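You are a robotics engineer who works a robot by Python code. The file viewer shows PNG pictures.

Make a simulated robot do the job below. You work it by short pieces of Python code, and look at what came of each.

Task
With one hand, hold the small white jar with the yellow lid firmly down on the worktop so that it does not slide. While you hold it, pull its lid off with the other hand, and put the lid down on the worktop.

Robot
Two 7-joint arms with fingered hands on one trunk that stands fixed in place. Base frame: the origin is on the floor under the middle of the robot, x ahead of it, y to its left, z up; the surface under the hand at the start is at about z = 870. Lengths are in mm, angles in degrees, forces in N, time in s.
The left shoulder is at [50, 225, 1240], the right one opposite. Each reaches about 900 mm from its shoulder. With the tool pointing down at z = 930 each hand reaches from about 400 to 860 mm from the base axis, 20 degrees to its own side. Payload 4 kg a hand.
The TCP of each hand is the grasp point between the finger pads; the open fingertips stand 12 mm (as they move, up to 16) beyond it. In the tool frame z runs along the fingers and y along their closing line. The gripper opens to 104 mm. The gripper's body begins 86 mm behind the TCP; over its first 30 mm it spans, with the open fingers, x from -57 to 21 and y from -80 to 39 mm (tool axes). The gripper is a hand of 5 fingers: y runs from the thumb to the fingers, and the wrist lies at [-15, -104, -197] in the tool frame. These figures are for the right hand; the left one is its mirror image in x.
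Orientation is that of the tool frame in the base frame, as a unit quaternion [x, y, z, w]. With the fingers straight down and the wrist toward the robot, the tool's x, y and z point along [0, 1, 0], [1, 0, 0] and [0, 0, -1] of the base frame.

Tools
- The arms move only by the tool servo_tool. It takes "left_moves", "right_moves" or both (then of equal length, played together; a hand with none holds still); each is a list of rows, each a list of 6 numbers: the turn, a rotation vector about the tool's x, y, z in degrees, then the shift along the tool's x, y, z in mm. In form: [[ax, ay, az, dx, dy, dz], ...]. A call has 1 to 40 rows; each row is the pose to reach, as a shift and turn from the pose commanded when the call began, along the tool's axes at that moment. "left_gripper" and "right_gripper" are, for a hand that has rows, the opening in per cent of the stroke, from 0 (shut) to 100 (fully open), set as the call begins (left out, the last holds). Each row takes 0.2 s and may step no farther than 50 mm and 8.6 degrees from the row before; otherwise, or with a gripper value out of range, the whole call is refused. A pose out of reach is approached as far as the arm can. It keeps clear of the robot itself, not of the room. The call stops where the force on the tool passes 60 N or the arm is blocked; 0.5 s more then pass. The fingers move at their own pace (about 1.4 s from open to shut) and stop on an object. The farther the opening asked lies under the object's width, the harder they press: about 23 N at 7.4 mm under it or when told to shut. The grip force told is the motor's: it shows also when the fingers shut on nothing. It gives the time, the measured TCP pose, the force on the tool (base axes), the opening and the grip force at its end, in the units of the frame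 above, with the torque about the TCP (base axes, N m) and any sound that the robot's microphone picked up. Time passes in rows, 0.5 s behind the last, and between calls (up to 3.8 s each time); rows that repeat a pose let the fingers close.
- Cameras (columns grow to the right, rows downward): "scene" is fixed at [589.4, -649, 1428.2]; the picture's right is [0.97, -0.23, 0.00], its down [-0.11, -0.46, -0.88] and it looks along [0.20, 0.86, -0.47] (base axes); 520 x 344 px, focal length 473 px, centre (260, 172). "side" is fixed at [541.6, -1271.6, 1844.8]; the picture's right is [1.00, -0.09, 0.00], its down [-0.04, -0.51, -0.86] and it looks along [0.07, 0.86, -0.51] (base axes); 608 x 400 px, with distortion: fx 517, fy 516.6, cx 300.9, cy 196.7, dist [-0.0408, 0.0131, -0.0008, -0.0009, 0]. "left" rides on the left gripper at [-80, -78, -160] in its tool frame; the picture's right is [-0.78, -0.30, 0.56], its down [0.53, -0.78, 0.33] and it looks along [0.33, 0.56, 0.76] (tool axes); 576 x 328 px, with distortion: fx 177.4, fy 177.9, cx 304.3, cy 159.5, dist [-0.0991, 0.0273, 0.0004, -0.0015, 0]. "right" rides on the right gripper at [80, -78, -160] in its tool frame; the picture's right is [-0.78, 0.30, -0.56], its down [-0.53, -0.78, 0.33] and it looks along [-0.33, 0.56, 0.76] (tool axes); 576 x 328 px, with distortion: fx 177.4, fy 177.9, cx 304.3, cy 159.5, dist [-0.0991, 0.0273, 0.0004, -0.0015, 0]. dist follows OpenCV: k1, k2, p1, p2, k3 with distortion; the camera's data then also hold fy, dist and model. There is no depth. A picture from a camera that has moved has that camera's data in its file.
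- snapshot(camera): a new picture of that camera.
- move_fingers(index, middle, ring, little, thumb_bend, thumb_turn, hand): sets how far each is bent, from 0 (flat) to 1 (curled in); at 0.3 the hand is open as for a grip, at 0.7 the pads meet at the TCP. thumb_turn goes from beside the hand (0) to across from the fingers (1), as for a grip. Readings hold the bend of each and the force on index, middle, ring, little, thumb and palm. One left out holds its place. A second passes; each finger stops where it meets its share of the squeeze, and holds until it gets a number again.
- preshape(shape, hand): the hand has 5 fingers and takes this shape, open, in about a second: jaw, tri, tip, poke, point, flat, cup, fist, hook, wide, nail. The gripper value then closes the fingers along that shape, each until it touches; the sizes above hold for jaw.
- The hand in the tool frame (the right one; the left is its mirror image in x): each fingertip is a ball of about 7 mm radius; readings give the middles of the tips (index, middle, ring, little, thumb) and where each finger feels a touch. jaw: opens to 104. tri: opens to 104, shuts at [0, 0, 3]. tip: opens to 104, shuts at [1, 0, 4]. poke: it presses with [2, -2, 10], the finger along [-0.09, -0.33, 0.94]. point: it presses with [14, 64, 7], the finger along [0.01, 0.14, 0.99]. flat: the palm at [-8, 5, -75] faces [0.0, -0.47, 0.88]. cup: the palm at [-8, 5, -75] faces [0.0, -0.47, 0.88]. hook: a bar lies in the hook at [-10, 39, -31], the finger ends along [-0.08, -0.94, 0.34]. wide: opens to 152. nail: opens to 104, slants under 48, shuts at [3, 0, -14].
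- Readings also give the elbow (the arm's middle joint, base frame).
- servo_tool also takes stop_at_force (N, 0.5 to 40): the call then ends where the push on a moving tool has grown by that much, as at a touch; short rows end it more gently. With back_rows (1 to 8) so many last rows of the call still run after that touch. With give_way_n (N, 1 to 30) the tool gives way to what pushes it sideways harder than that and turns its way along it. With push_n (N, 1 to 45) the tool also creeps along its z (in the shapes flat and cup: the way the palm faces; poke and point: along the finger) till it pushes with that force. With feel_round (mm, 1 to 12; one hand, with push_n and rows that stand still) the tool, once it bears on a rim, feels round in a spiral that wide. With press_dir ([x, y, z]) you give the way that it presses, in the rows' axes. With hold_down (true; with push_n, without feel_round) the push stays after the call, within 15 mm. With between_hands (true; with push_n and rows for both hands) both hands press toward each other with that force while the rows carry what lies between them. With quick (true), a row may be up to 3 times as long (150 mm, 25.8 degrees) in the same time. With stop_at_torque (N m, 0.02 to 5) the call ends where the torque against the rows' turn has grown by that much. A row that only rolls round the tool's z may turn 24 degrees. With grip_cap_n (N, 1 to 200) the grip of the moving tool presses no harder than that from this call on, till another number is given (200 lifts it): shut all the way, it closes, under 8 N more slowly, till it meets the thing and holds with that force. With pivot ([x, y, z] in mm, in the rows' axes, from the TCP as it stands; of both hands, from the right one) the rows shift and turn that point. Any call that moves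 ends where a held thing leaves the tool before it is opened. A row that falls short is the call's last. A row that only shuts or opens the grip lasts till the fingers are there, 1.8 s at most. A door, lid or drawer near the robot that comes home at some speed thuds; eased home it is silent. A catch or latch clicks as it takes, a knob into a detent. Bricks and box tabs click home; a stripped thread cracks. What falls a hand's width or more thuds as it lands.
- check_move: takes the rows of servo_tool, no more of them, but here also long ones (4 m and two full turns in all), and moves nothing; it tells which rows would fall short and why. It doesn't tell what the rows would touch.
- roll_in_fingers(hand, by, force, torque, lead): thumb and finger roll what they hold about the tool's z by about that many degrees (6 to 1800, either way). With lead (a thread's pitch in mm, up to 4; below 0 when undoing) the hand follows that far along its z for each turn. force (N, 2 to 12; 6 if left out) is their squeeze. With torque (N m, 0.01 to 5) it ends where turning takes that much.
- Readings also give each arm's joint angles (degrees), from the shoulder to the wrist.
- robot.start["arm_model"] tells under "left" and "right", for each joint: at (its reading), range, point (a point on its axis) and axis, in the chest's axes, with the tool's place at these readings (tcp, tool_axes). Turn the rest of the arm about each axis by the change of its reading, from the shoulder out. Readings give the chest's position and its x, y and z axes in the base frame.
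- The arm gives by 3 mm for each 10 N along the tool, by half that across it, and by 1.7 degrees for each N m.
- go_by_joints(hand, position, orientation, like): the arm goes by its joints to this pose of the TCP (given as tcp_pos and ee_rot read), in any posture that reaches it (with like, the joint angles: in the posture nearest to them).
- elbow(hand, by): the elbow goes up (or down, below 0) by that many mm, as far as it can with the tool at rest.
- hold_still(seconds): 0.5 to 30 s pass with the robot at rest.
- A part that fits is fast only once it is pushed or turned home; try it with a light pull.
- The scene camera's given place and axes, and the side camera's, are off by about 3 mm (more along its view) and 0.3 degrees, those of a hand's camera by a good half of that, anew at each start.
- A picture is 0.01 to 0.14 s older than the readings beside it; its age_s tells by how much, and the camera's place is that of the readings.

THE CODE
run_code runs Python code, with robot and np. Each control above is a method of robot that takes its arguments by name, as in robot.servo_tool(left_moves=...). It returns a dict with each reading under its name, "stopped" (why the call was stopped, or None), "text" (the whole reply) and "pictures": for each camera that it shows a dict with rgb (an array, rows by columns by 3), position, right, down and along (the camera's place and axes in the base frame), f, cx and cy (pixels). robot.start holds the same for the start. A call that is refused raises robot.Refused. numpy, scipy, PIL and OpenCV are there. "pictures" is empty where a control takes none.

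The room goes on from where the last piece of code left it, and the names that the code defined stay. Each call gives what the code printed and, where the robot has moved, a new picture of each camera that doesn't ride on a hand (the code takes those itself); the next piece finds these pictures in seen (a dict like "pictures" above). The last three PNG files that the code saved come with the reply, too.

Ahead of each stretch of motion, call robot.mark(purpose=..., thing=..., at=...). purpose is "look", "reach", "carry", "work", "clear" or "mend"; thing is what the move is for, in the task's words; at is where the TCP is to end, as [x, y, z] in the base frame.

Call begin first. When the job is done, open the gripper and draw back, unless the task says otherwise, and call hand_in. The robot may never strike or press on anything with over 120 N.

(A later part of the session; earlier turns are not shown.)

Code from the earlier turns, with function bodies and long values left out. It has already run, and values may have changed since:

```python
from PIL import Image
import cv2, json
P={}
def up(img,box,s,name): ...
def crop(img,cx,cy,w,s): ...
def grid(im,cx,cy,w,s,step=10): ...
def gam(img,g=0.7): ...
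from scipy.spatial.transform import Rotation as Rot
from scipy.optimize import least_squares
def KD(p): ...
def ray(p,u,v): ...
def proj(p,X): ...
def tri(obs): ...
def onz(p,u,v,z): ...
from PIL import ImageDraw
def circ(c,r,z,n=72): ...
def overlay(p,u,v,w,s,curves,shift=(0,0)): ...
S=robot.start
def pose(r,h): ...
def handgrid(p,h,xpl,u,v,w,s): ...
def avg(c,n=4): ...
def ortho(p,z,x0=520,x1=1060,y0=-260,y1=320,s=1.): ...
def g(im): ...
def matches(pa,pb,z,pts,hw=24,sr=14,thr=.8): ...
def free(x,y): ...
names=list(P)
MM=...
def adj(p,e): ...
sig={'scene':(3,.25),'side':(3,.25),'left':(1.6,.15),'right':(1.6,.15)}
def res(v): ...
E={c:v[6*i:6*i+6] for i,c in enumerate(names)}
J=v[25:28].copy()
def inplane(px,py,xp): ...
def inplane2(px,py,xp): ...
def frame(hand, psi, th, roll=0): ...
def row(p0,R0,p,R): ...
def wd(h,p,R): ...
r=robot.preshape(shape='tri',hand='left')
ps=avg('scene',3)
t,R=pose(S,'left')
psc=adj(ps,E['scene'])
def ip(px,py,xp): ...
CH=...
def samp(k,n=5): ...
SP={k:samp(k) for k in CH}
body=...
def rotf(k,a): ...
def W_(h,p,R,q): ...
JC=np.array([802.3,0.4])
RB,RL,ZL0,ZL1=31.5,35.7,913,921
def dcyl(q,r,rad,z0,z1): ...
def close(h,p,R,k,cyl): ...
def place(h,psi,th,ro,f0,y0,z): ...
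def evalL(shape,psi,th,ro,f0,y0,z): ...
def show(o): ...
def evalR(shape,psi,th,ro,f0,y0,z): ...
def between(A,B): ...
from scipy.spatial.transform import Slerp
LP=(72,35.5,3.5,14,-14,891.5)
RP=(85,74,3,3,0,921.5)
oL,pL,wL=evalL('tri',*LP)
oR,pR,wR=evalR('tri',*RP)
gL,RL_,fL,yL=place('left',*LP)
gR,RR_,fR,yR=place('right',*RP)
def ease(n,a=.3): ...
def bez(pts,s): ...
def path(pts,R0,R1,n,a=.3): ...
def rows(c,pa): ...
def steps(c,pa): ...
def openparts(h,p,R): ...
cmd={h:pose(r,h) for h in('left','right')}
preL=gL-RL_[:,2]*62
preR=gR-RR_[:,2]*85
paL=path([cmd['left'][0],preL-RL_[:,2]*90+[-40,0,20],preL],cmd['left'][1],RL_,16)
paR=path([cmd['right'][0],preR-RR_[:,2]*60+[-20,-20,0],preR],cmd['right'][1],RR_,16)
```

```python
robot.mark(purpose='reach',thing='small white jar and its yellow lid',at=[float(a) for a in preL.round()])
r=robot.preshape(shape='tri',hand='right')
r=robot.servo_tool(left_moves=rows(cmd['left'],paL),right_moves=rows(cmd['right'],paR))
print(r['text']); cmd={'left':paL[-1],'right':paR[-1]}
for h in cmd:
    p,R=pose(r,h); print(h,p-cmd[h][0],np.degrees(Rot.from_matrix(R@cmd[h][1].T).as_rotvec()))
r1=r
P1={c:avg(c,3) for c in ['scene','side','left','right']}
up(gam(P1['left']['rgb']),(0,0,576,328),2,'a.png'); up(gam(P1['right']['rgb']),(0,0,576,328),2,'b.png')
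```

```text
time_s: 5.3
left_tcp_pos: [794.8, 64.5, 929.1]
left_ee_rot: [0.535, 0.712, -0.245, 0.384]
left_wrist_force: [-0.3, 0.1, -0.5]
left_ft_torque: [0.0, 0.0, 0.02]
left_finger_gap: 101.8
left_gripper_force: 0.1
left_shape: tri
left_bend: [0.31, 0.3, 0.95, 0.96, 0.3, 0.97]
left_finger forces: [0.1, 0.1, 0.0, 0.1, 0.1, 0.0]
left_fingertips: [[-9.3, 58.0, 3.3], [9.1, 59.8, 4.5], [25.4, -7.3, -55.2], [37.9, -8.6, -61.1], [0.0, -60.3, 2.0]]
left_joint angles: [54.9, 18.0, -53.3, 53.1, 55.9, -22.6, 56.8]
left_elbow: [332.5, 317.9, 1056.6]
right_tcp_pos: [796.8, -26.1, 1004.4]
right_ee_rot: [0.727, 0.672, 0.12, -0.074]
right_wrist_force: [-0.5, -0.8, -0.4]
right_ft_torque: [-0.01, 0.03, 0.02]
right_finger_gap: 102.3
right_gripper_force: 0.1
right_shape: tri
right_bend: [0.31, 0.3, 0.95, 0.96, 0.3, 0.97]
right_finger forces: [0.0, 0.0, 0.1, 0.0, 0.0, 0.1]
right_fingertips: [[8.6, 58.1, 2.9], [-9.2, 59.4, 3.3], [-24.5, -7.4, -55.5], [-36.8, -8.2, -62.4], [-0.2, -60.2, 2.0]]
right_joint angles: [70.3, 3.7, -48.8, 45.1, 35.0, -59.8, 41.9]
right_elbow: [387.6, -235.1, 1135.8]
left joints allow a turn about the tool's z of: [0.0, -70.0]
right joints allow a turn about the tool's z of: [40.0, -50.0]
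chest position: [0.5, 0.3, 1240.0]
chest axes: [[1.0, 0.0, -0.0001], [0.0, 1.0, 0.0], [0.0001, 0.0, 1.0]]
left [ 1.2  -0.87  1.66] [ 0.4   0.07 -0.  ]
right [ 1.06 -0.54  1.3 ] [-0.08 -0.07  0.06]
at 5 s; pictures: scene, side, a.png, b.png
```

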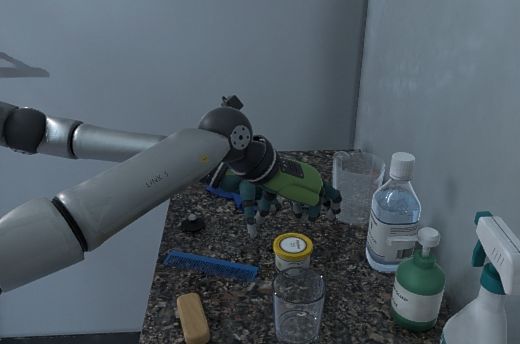

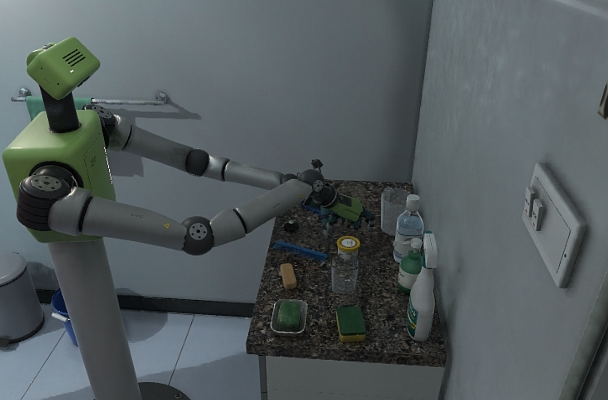

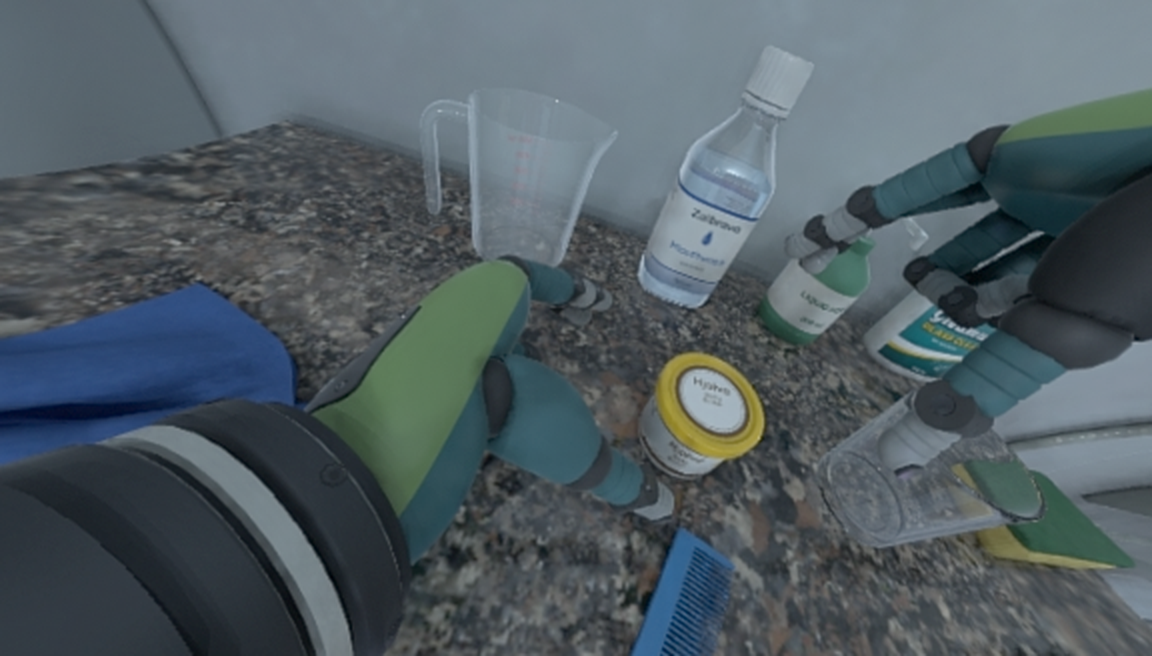

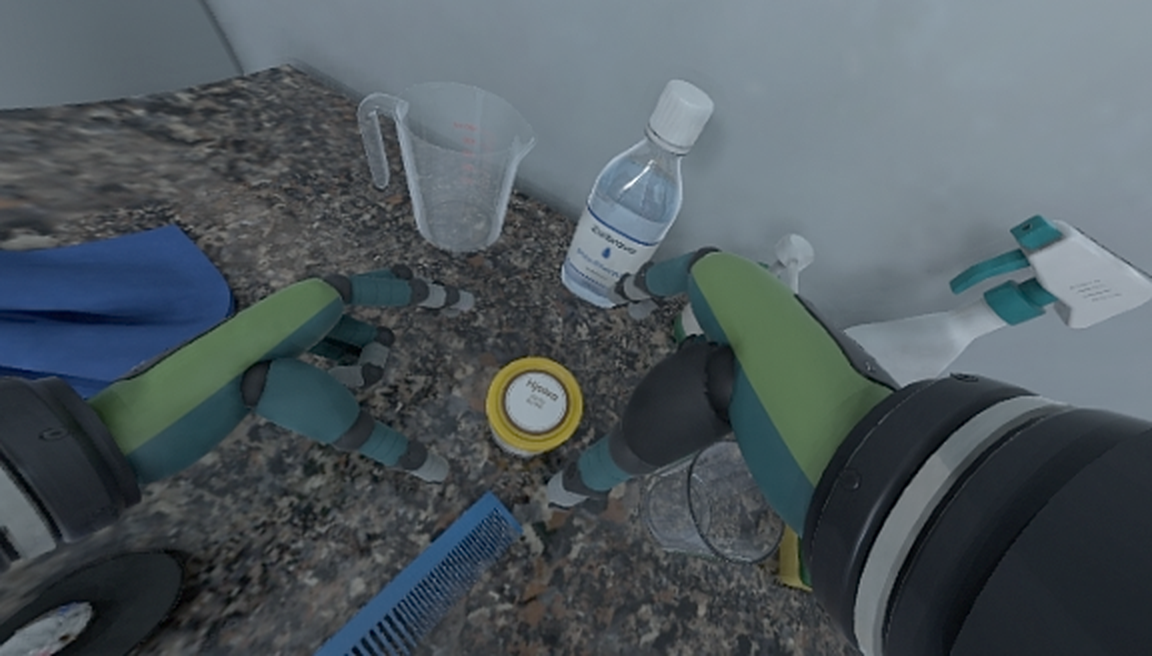

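```python
def labelc(p,guess):
    # centre of the white label: fit the bright, unsaturated blob inside the dark ring
    s=8; u,v=np.round(proj(p,guess)[0]).astype(int); w=24
    im=cv2.resize(p['rgb'][v-w:v+w,u-w:u+w],None,fx=s,fy=s,interpolation=cv2.INTER_CUBIC).astype(float)
    b=im[...,2]; c=b[w*s-20:w*s+20,w*s-20:w*s+20]; th=np.percentile(c,80)*.68
    m=(b>th).astype(np.uint8); from scipy import ndimage as ni
    m=ni.binary_fill_holes(m); lab,n=ni.label(m); k=np.bincount(lab[w*s-30:w*s+30,w*s-30:w*s+30].ravel())[1:].argmax()+1
    cn=max(cv2.findContours((lab==k).astype(np.uint8),cv2.RETR_EXTERNAL,cv2.CHAIN_APPROX_NONE)[0],key=len)[:,0]
    cn=cv2.convexHull(cn)[:,0]
    return (cn+.5)/s-.5+[u-w,v-w]
views={'scene':P['scene'],'side':P['side'],'left':P['left'],'right':P['right'],'left1':P1['left'],'right1':P1['right']}
LB={k:labelc(p,J) for k,p in views.items()}
cen={}
for k,p in views.items():
    X=np.array([onz(p,*q,921) for q in LB[k]])
    so=least_squares(lambda c:np.hypot(X[:,0]-c[0],X[:,1]-c[1])-c[2],[802,0,22]); print(k,so.x,so.fun.std())
    cen[k]=proj(p,np.r_[so.x[:2],921])[0]
pts1=[(x,y) for x in range(660,921,30) for y in range(-110,200,30) if np.hypot(x-802,y)>60]
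MM1=list(MM)
for a,b in [('left1','right1'),('left1','right'),('right1','right'),('left1','scene'),('right1','scene'),('right1','left'),('left1','left')]:
    m=matches(views[a],views[b],870,[q for q in pts1 if not(q[0]<770 and -50<q[1]+(q[0]-730)*.6<40)],hw=20,thr=.8); print(a,b,len(m)); MM1+=[(a,b,*v) for v in m.values()]
def adjc(p,e):
    B=np.stack([p['right'],p['down'],p['along']],1); return adj(p,np.r_[B@e[:3],B@e[3:]])
def cams(v):
    o={}
    for k,p in views.items():
        i=names.index(k.rstrip('1')); q=adjc(p,v[6*i:6*i+6])
        if k in('left','right'): j=28+3*(k=='right'); q['position']=q['position']+v[j:j+3]
        o[k]=q
    return o
def res(v):
    C=cams(v); z=v[24]; r=[]
    for i,c in enumerate(names): r+=list(v[6*i:6*i+3]/sig[c][0])+list(v[6*i+3:6*i+6]/sig[c][1])
    r+=list(v[28:34]/1.0)
    for a,b,ua,ub in MM1: r+=list((onz(C[a],*ua,z)-onz(C[b],*ub,z))[:2]/1.0)
    for k in views: r+=list((proj(C[k],v[25:28])[0]-cen[k])/.15)
    return np.array(r)
so=least_squares(res,np.r_[np.zeros(24),870,J,np.zeros(6)],loss='soft_l1'); v=so.x
print(v[:24].reshape(4,6),v[24:],np.median(abs(so.fun[30:])),so.fun[-12:]); print(np.sqrt(np.diag(np.linalg.inv(so.jac.T@so.jac)))[24:28])
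V=v.copy(); C1=cams(v); J=v[25:28].copy(); ZT=v[24]
cur=[(circ(J,35.5,J[2]-1),'red'),(circ(J,35.5,J[2]-8),'red'),(circ(J,31.5,ZT),'cyan')]
W=Image.new('RGB',(1440,1440))
for i,k in enumerate(['left1','right1']):
    u,vv=np.round(proj(C1[k],J-[0,0,15])[0]).astype(int)
    W.paste(overlay(C1[k],u,vv,40,9,cur),(i*720,0)); W.paste(overlay(C1[k],u,vv,40,9,[]),(i*720,720))
W.save('a.png')
```

```text
scene [799.33   1.37  21.72] 0.14956783683397237
side [795.91  -1.58  20.73] 0.1753867456544839
left [800.55  -3.09  21.34] 0.22484347069154362
right [806.74   1.02  21.52] 0.18027346235882444
left1 [800.94  -2.36  21.96] 0.1297571955372835
right1 [806.53  -1.62  21.99] 0.16240886126578444
left1 right1 9
left1 right 11
right1 right 24
left1 scene 6
right1 scene 14
right1 left 23
left1 left 15
[[ 0.23 -0.64 -3.89 -0.07  0.21  0.11]
 [ 0.51 -1.01  1.73 -0.03  0.2  -0.04]
 [-0.37 -1.06  1.57 -0.15  0.09 -0.28]
 [-0.63  3.71 -0.87 -0.1   0.03  0.12]] [870.61 801.88  -2.12 921.55   0.81  -0.14  -0.09  -0.53  -0.97   0.41] 0.13338508903763824 [ 0.51  0.12 -0.19  0.17  0.37 -0.36 -0.43  0.02  0.18 -0.14 -0.46  0.02]
[1.23 1.56 0.95 1.17]
at 5 s; pictures: a.png
```

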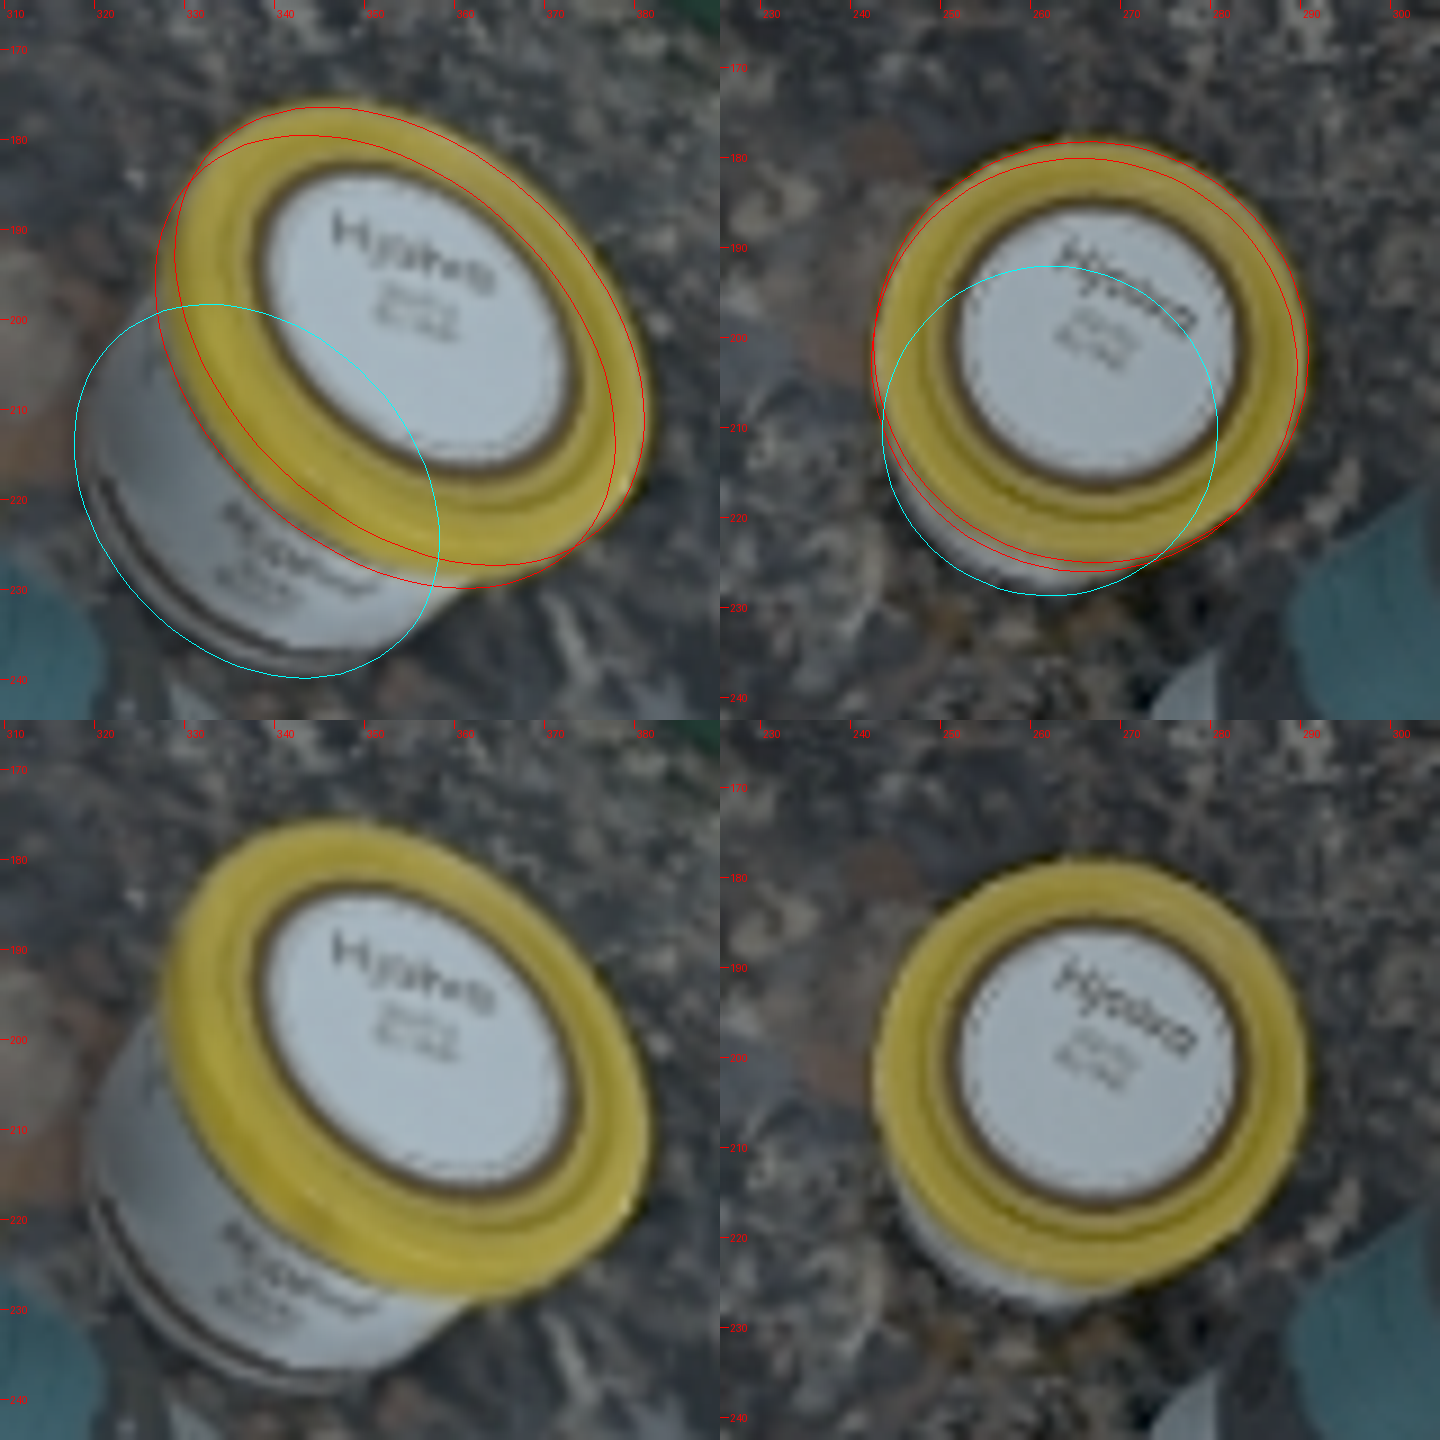

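```python
def drawparts(p,parts,box,s,name,extra=[]):
    im=Image.fromarray(gam(p['rgb'])).crop(box); im=im.resize((im.width*s,im.height*s),Image.BICUBIC); d=ImageDraw.Draw(im)
    for q,u in parts:
        for X,rr in zip(q,u):
            n=X-p['position']; n/=np.linalg.norm(n); a=np.cross(n,[0,0,1.]); a/=np.linalg.norm(a); b=np.cross(n,a)
            t=np.linspace(0,2*np.pi,25)[:,None]; z=(proj(p,X+rr*(a*np.cos(t)+b*np.sin(t)))-box[:2]+.5)*s
            d.line([tuple(w) for w in z],fill='red')
    for X,col in extra: d.line([tuple(w) for w in (proj(p,X)-box[:2]+.5)*s],fill=col)
    im.save(name)
pa=[]
for h in('left','right'):
    A=openparts(h,*pose(r1,h)); t,R=pose(r1,h)
    pa+=[(A[k][0][[5,10]],A[k][1][[5,10]]) for k in 'imt']+[(t+np.array(r1[h+'_fingertips'])@R.T,[7]*5)]
drawparts(C1['right1'],pa,(130,110,370,270),6,'a.png')
drawparts(C1['left1'],pa,(250,70,530,280),5,'b.png')
```

```text
at 5 s; pictures: a.png, b.png
```

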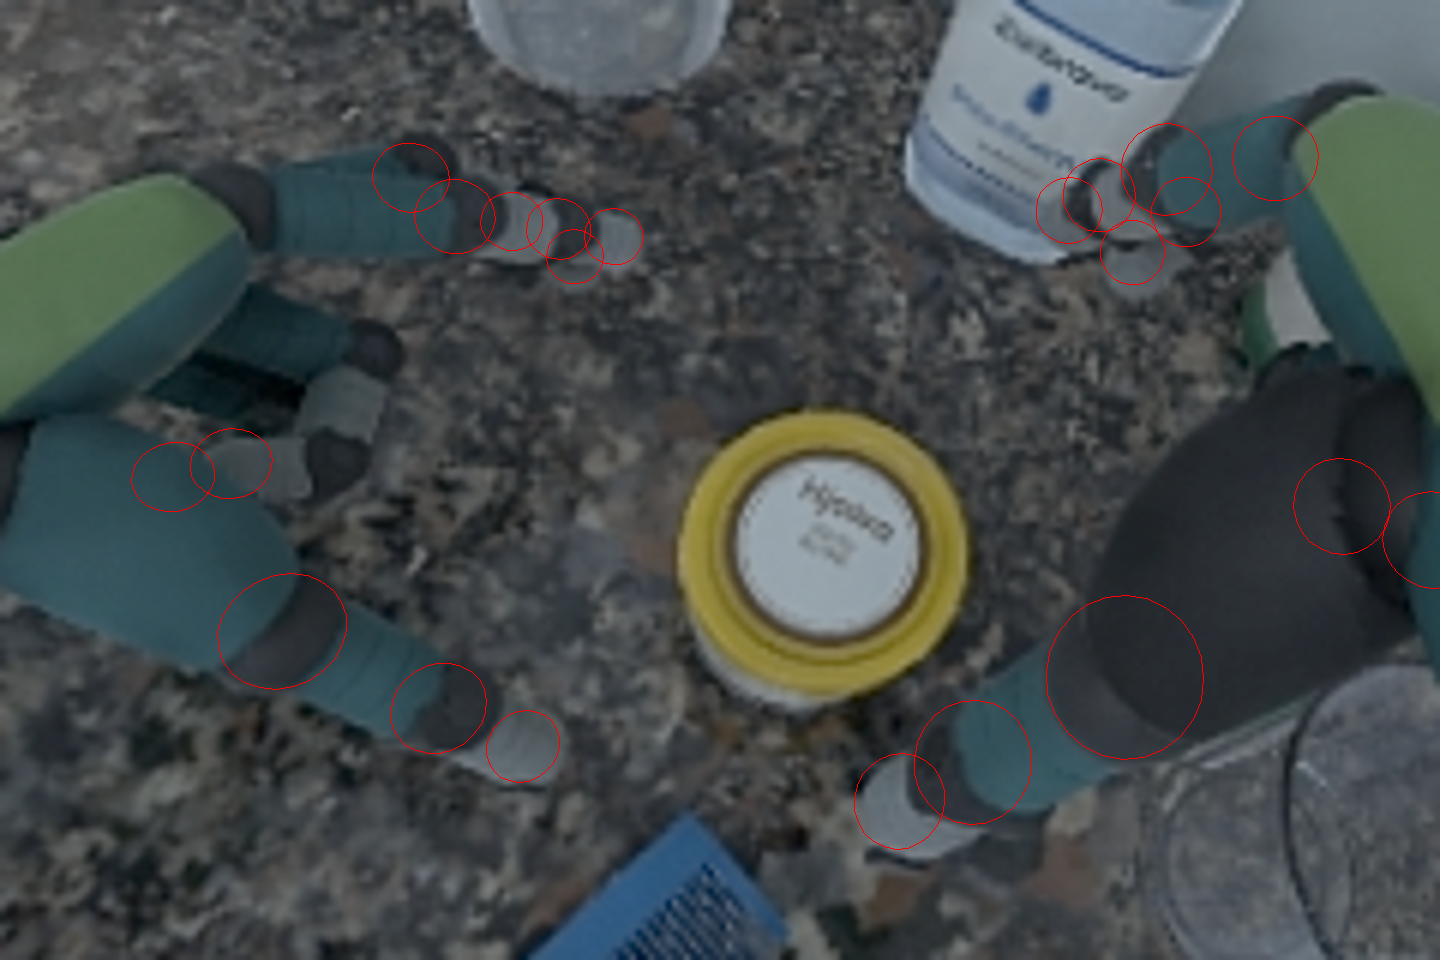

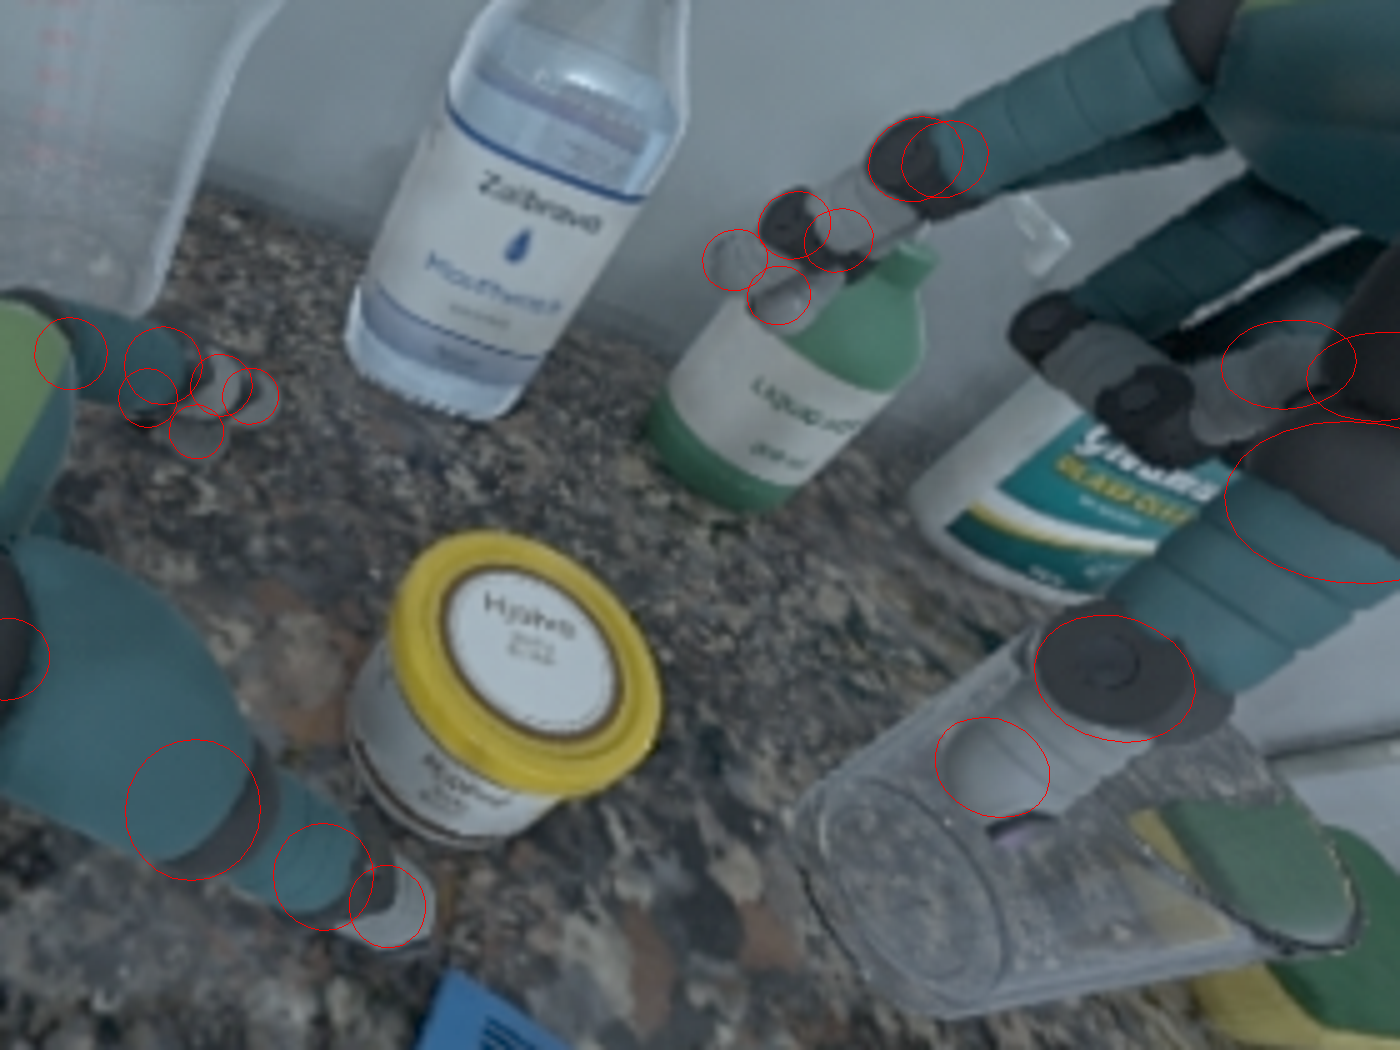

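```python
JC=np.array([802.0,-2.0]); ZL0,ZL1=914.2,922.3
LP=(72,35.5,3.5,13.5,-13,892.3)
oL,pL,wL=evalL('tri',*LP); show(oL); print(wL)
gL,RL_,fL,yL=place('left',*LP)
off=pose(r1,'left')[0]-cmd['left'][0]
tgt=gL-off*.7
pa=path([cmd['left'][0],tgt],cmd['left'][1],RL_,7,.4)
robot.mark(purpose='reach',thing='small white jar',at=[float(a) for a in gL.round()])
r=robot.servo_tool(left_moves=rows(cmd['left'],pa)); cmd['left']=pa[-1]
def brief(r,h):
    print(h,'stopped:',r['stopped']); 
    for k,v in r.items():
        if k.startswith(h) and 'joint' not in k and 'elbow' not in k or (not k.startswith(('left','right','chest')) and k not in('text','pictures','stopped')): print('  ',k,v)
brief(r,'left'); print(gL,pose(r,'left')[0]-gL,np.degrees(Rot.from_matrix(pose(r,'left')[1]@RL_.T).as_rotvec()))
def cam(c,n=2): return adjc(avg(c,n),V[6*names.index(c):6*names.index(c)+6])
def looks(w=70,s=5,name='a.png',at=None):
    W=Image.new('RGB',(4*w*s,2*w*s)); o={}
    for i,c in enumerate(['left','right']):
        p=cam(c); o[c]=p; u,vv=np.round(proj(p,np.r_[JC,905] if at is None else at)[0]).astype(int)
        W.paste(overlay(p,u,vv,w,s,[]),(i*2*w*s,0))
    W.save(name); return o
o=looks()
```

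```text
{'i': {'az': 2.2, 'h': 26.7, 'i': 15.0, 'lid': 1.1, 'tab': 19.7}, 'm': {'az': 18.5, 'h': 11.6, 'i': 15.0, 'lid': 20.7, 'tab': 4.6}, 't': {'az': 14.5, 'h': 16.5, 'i': 15.0, 'lid': 6.3, 'tab': 9.0}, 'r': {'lid': 26.2, 'tab': 13.7}, 'l': {'lid': 37.5, 'tab': 5.9}, 'b': {'lid': 43.5, 'tab': 23.1}}
659.1082940989937
left stopped: None
   time_s 7.1
   left_tcp_pos [809.7, 15.9, 893.4]
   left_ee_rot [0.535, 0.712, -0.244, 0.384]
   left_wrist_force [0.0, 0.1, 0.0]
   left_ft_torque [0.01, 0.03, 0.0]
   left_finger_gap 101.8
   left_gripper_force 0.0
   left_shape tri
   left_bend [0.31, 0.3, 0.95, 0.96, 0.3, 0.97]
   left_finger forces [0.0, 0.0, 0.0, 0.1, 0.1, 0.1]
   left_fingertips [[-9.3, 58.0, 3.3], [9.1, 59.8, 4.5], [25.4, -7.3, -55.2], [37.9, -8.6, -61.1], [0.0, -60.3, 2.0]]
[810.19  14.86 892.3 ] [-0.49  1.04  1.1 ] [0.48 0.01 0.04]
at 7 s; pictures: scene, side, a.png
```

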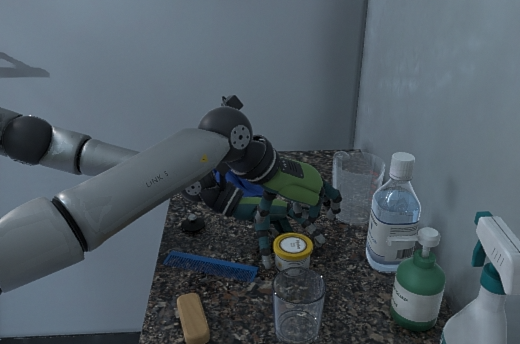

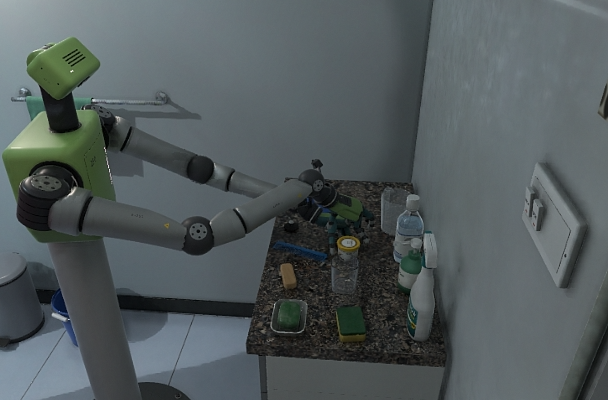

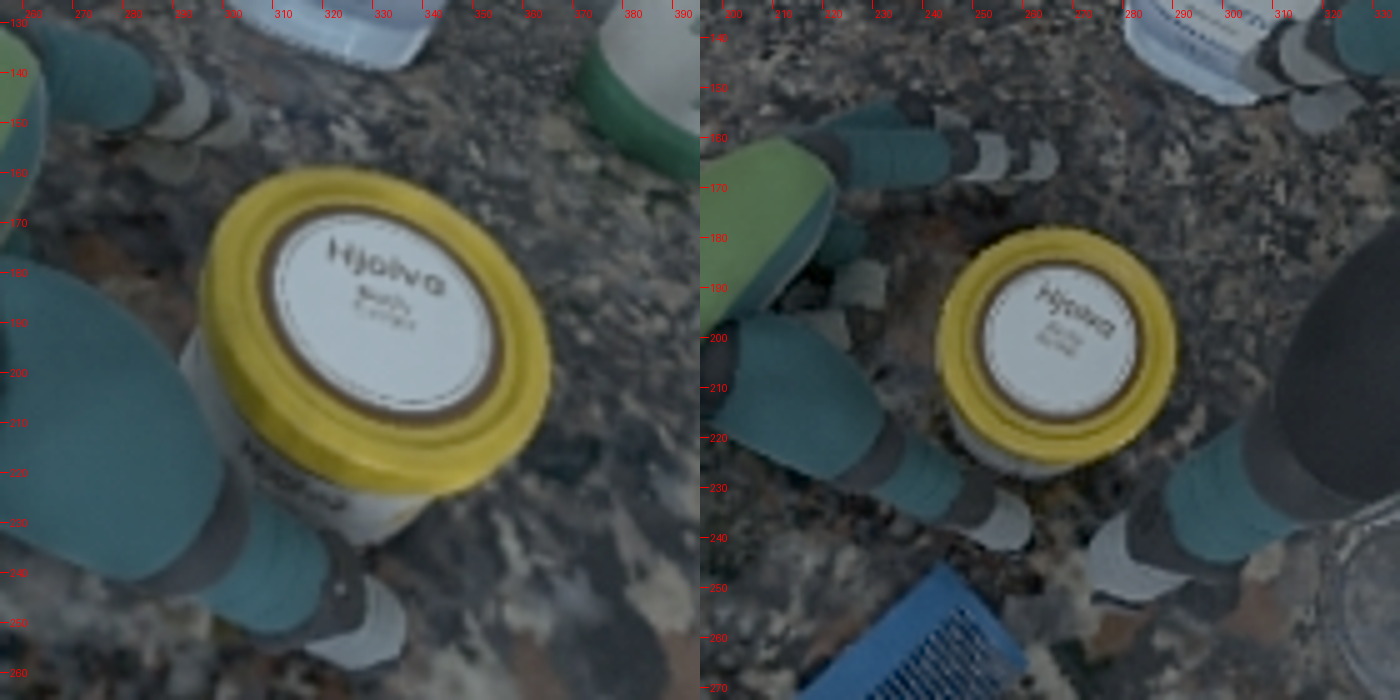

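```python
r=robot.move_fingers(hand='left',index=0.5,middle=0.52,thumb_bend=0.325); brief(r,'left')
o=looks()
t,R=pose(r,'left'); T=t+np.array(r['left_fingertips'])@R.T
print(T, np.hypot(T[:,0]-JC[0],T[:,1]-JC[1])-31.5-7)
```

```text
left stopped: None
   time_s 8.1
   left_tcp_pos [809.6, 15.5, 893.2]
   left_ee_rot [0.535, 0.712, -0.244, 0.384]
   left_wrist_force [-0.4, 0.7, 0.2]
   left_mean force [-0.12, 0.17, 0.09]
   left_ft_torque [-0.01, 0.01, -0.02]
   left_finger_gap 92.2
   left_gripper_force 0.1
   left_shape fingers
   left_bend [0.35, 0.52, 0.95, 0.96, 0.34, 0.97]
   left_finger forces [0.0, 0.1, 0.0, 0.0, 0.0, 0.0]
   left_fingertips [[-6.6, 49.8, 5.4], [10.4, 31.4, 4.5], [25.4, -7.3, -55.2], [37.9, -8.6, -61.1], [-0.4, -58.1, 1.7]]
[[859.28  22.98 898.52]
 [839.31  27.75 884.15]
 [783.53  69.69 904.57]
 [778.95  80.94 897.85]
 [755.    -3.95 888.84]] [23.99  9.22 35.53 47.58  8.54]
at 8 s; pictures: scene, side, a.png
```

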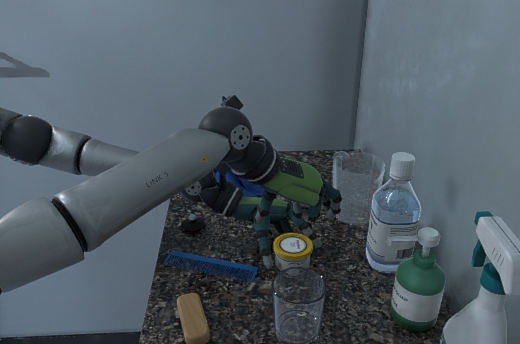

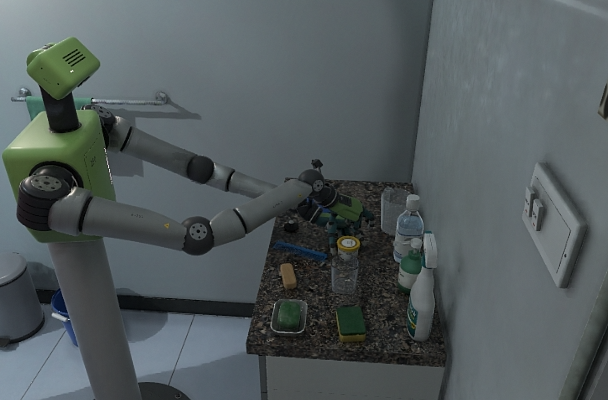

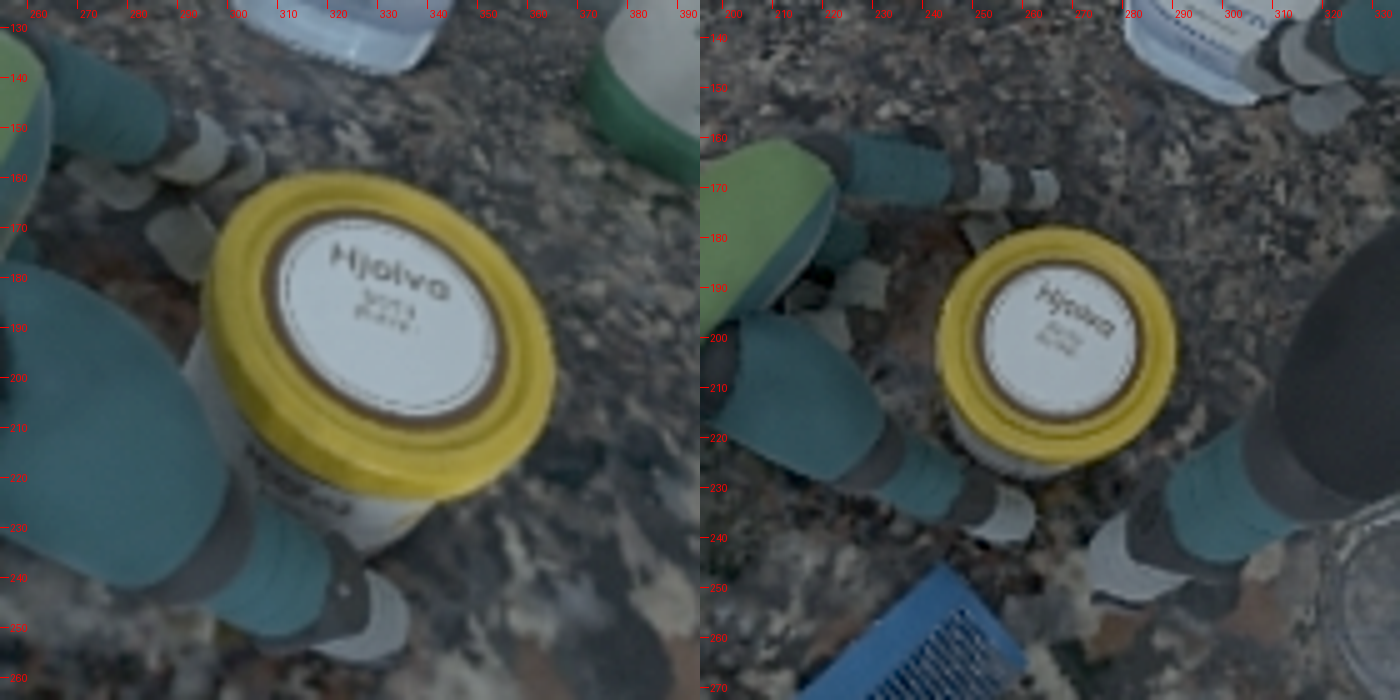

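```python
print(r['text'])
q=robot.snapshot(camera='left'); print(q['text']); print([k for k in q])
up(gam(q['pictures']['left']['rgb'],.6),(230,110,350,220),9,'a.png')
q=robot.snapshot(camera='right')
up(gam(q['pictures']['right']['rgb'],.6),(180,140,310,250),9,'b.png')
q=robot.snapshot(camera='scene')
up(gam(q['pictures']['scene']['rgb'],.6),(230,180,350,290),9,'c.png')
```

```text
time_s: 8.1
left_tcp_pos: [809.6, 15.5, 893.2]
left_ee_rot: [0.535, 0.712, -0.244, 0.384]
left_wrist_force: [-0.4, 0.7, 0.2]
left_mean force: [-0.12, 0.17, 0.09]
left_ft_torque: [-0.01, 0.01, -0.02]
left_finger_gap: 92.2
left_gripper_force: 0.1
left_shape: fingers
left_bend: [0.35, 0.52, 0.95, 0.96, 0.34, 0.97]
left_finger forces: [0.0, 0.1, 0.0, 0.0, 0.0, 0.0]
left_fingertips: [[-6.6, 49.8, 5.4], [10.4, 31.4, 4.5], [25.4, -7.3, -55.2], [37.9, -8.6, -61.1], [-0.4, -58.1, 1.7]]
left_joint angles: [57.2, 7.4, -55.1, 36.8, 63.8, -16.0, 46.2]
left_elbow: [349.9, 252.7, 1061.2]
right_tcp_pos: [796.7, -26.1, 1004.5]
right_ee_rot: [0.728, 0.671, 0.12, -0.074]
right_wrist_force: [-0.2, 0.4, -0.4]
right_mean force: [0.13, -0.1, -0.24]
right_ft_torque: [0.02, -0.03, -0.01]
right_finger_gap: 102.3
right_gripper_force: 0.0
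right_shape: tri
right_bend: [0.31, 0.3, 0.95, 0.96, 0.3, 0.97]
right_finger forces: [0.1, 0.0, 0.0, 0.0, 0.1, 0.1]
right_fingertips: [[8.6, 58.1, 2.9], [-9.2, 59.4, 3.3], [-24.5, -7.4, -55.5], [-36.8, -8.2, -62.4], [-0.2, -60.2, 2.0]]
right_joint angles: [70.3, 3.7, -48.8, 45.1, 35.0, -59.8, 41.9]
right_elbow: [387.6, -235.1, 1135.8]
chest position: [0.4, 0.3, 1240.0]
chest axes: [[1.0, 0.0, 0.0], [0.0, 1.0, 0.0], [0.0, 0.0, 1.0]]
taken
['stopped', 'text', 'taken', 'pictures']
at 8 s; pictures: a.png, b.png, c.png
```

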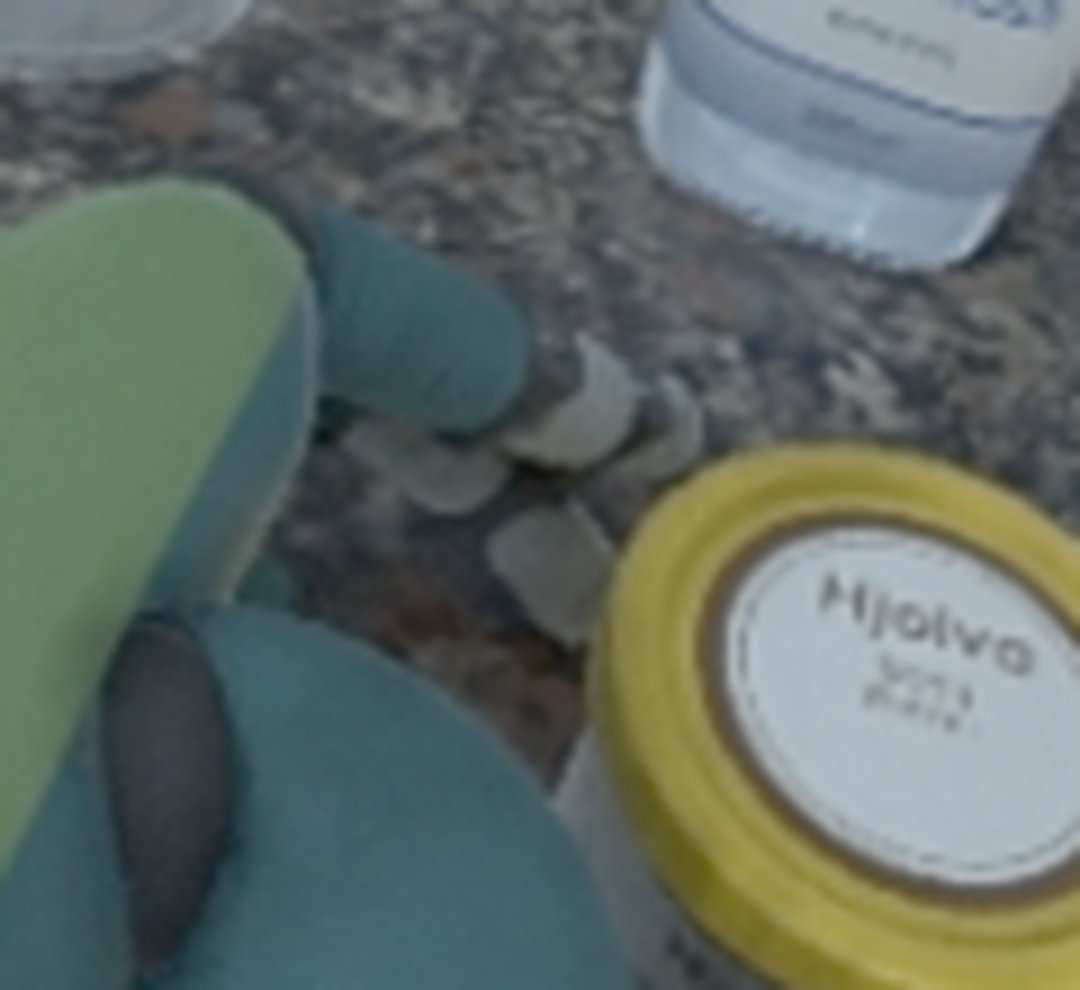

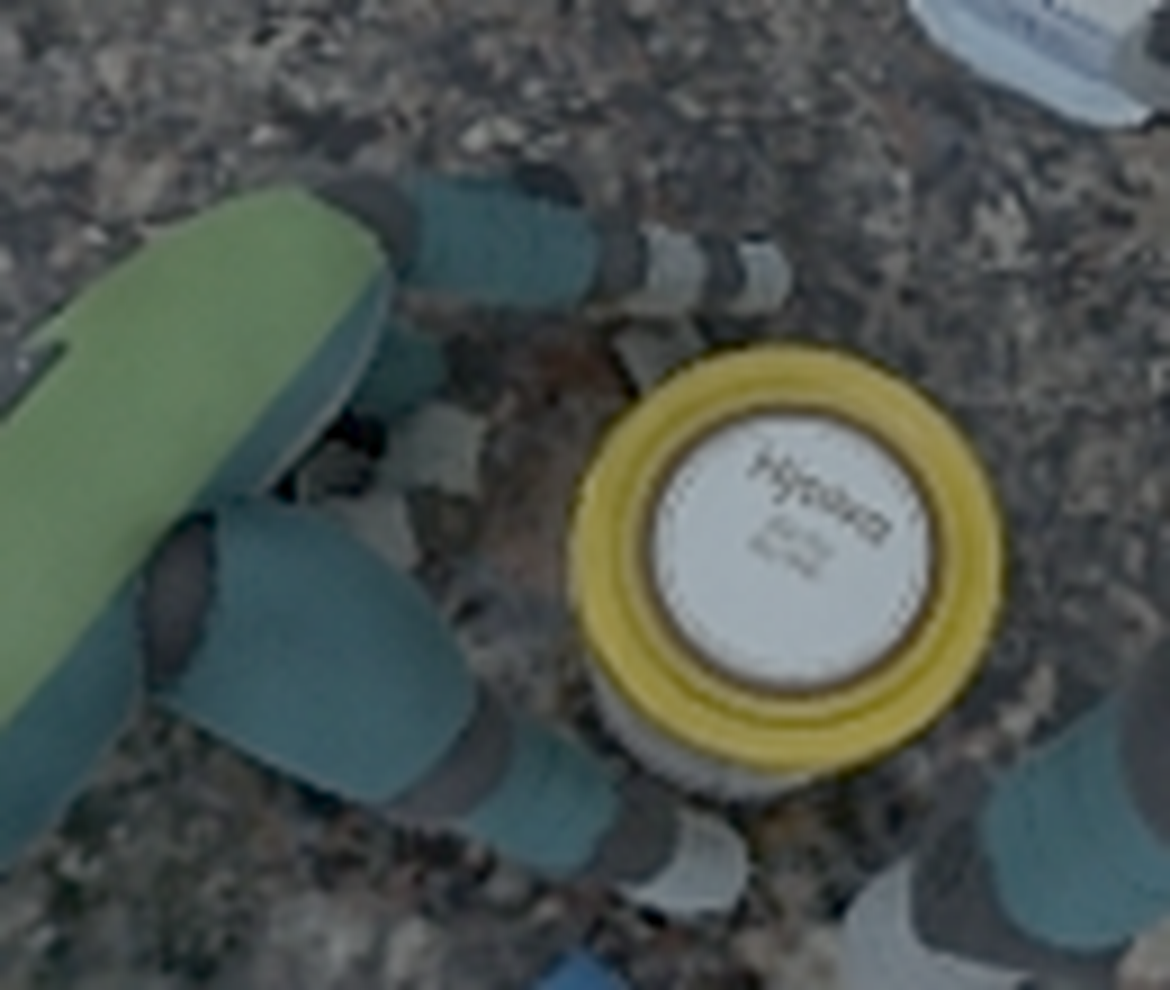

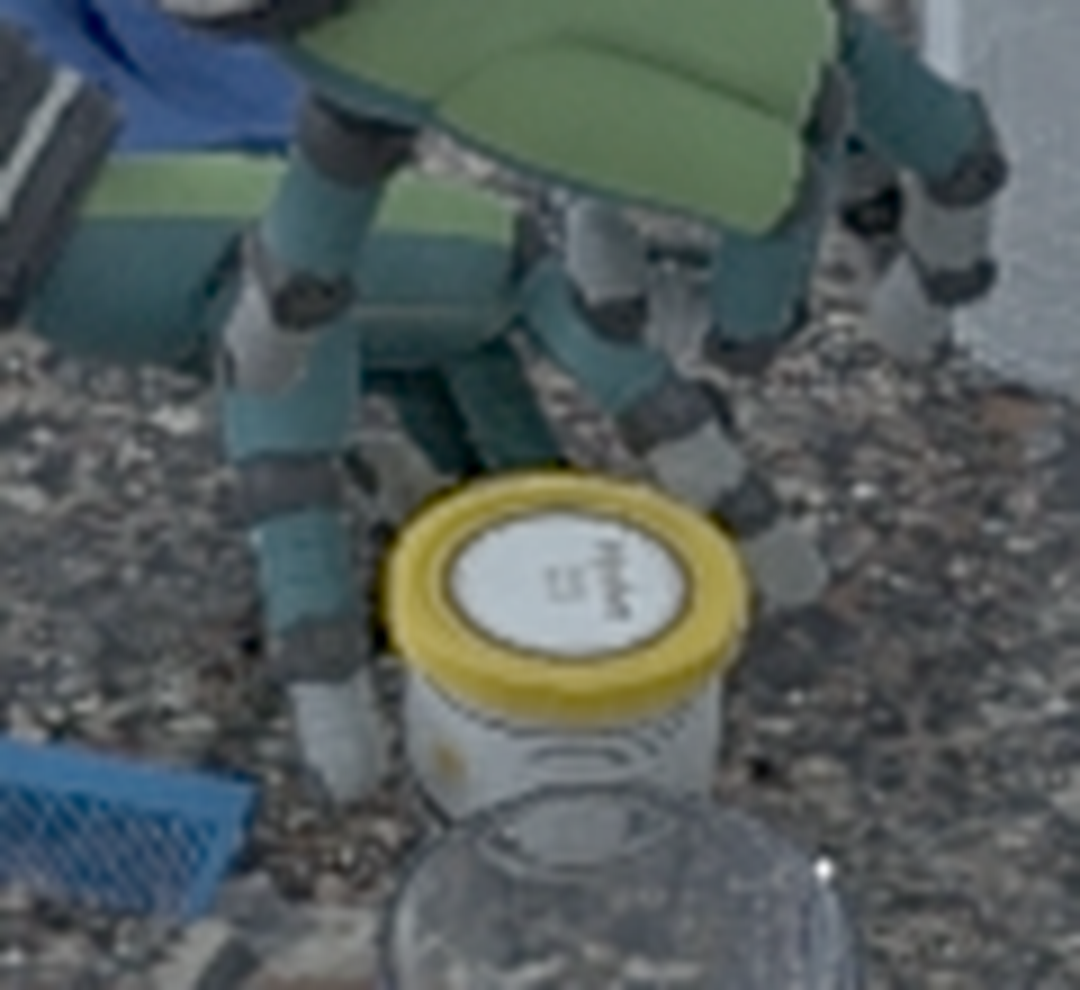

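```python
r=robot.move_fingers(hand='left',index=0.7,middle=0.7,thumb_bend=0.7); brief(r,'left')
print([l for l in r['text'].split('\n') if 'touch' in l or 'sound' in l])
o=looks()
t,R=pose(r,'left'); T=t+np.array(r['left_fingertips'])@R.T
print(T, np.hypot(T[:,0]-JC[0],T[:,1]-JC[1])-31.5-7)
def lidpos(p,z=None,guess=None):
    z=J[2] if z is None else z
    X=np.array([onz(p,*q,z) for q in labelc(p,J if guess is None else guess)])
    so=least_squares(lambda c:np.hypot(X[:,0]-c[0],X[:,1]-c[1])-c[2],[802,0,22]); return so.x
sc=cam('scene'); print('lid now',lidpos(o['right']),lidpos(sc),'before',lidpos(C1['right1']),lidpos(C1['scene']))
up(gam(sc['rgb'],.6),(230,180,350,290),9,'c.png')
```

```text
left stopped: None
   time_s 9.3
   left_tcp_pos [811.3, 14.5, 895.2]
   left_ee_rot [0.534, 0.711, -0.246, 0.385]
   left_wrist_force [0.4, -1.9, 3.8]
   left_mean force [-0.38, -0.11, 1.12]
   left_ft_torque [-0.06, 0.15, 0.02]
   left_finger_gap 54.6
   left_gripper_force 14.9
   left_shape fingers
   left_bend [0.45, 0.5, 0.95, 0.96, 0.34, 1.0]
   left_finger forces [10.4, 5.5, 0.1, 0.0, 14.7, 0.1]
   left_fingertips [[-10.6, 33.9, 7.8], [11.6, 29.3, 9.2], [25.4, -7.3, -55.2], [37.9, -8.6, -61.1], [-0.5, -36.2, 6.0]]
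   left_touch [[-12.9, 27.0, -15.1], [10.1, 24.3, 10.7], None, None, [-1.1, -31.4, 6.3]]
['left_touch: [[-12.9, 27.0, -15.1], [10.1, 24.3, 10.7], -, -, [-1.1, -31.4, 6.3]]']
[[847.11  12.97 901.33]
 [840.2   23.14 882.24]
 [785.27  68.77 906.3 ]
 [780.7   79.99 899.52]
 [778.71  -1.51 889.89]] [  9.03   7.23  34.22  46.21 -15.21]
lid now [813.25  -3.35  21.98] [812.67  -2.23  21.7 ] before [801.93  -2.18  22.  ] [801.77  -2.04  21.75]
at 9 s; pictures: scene, side, a.png, c.png
```

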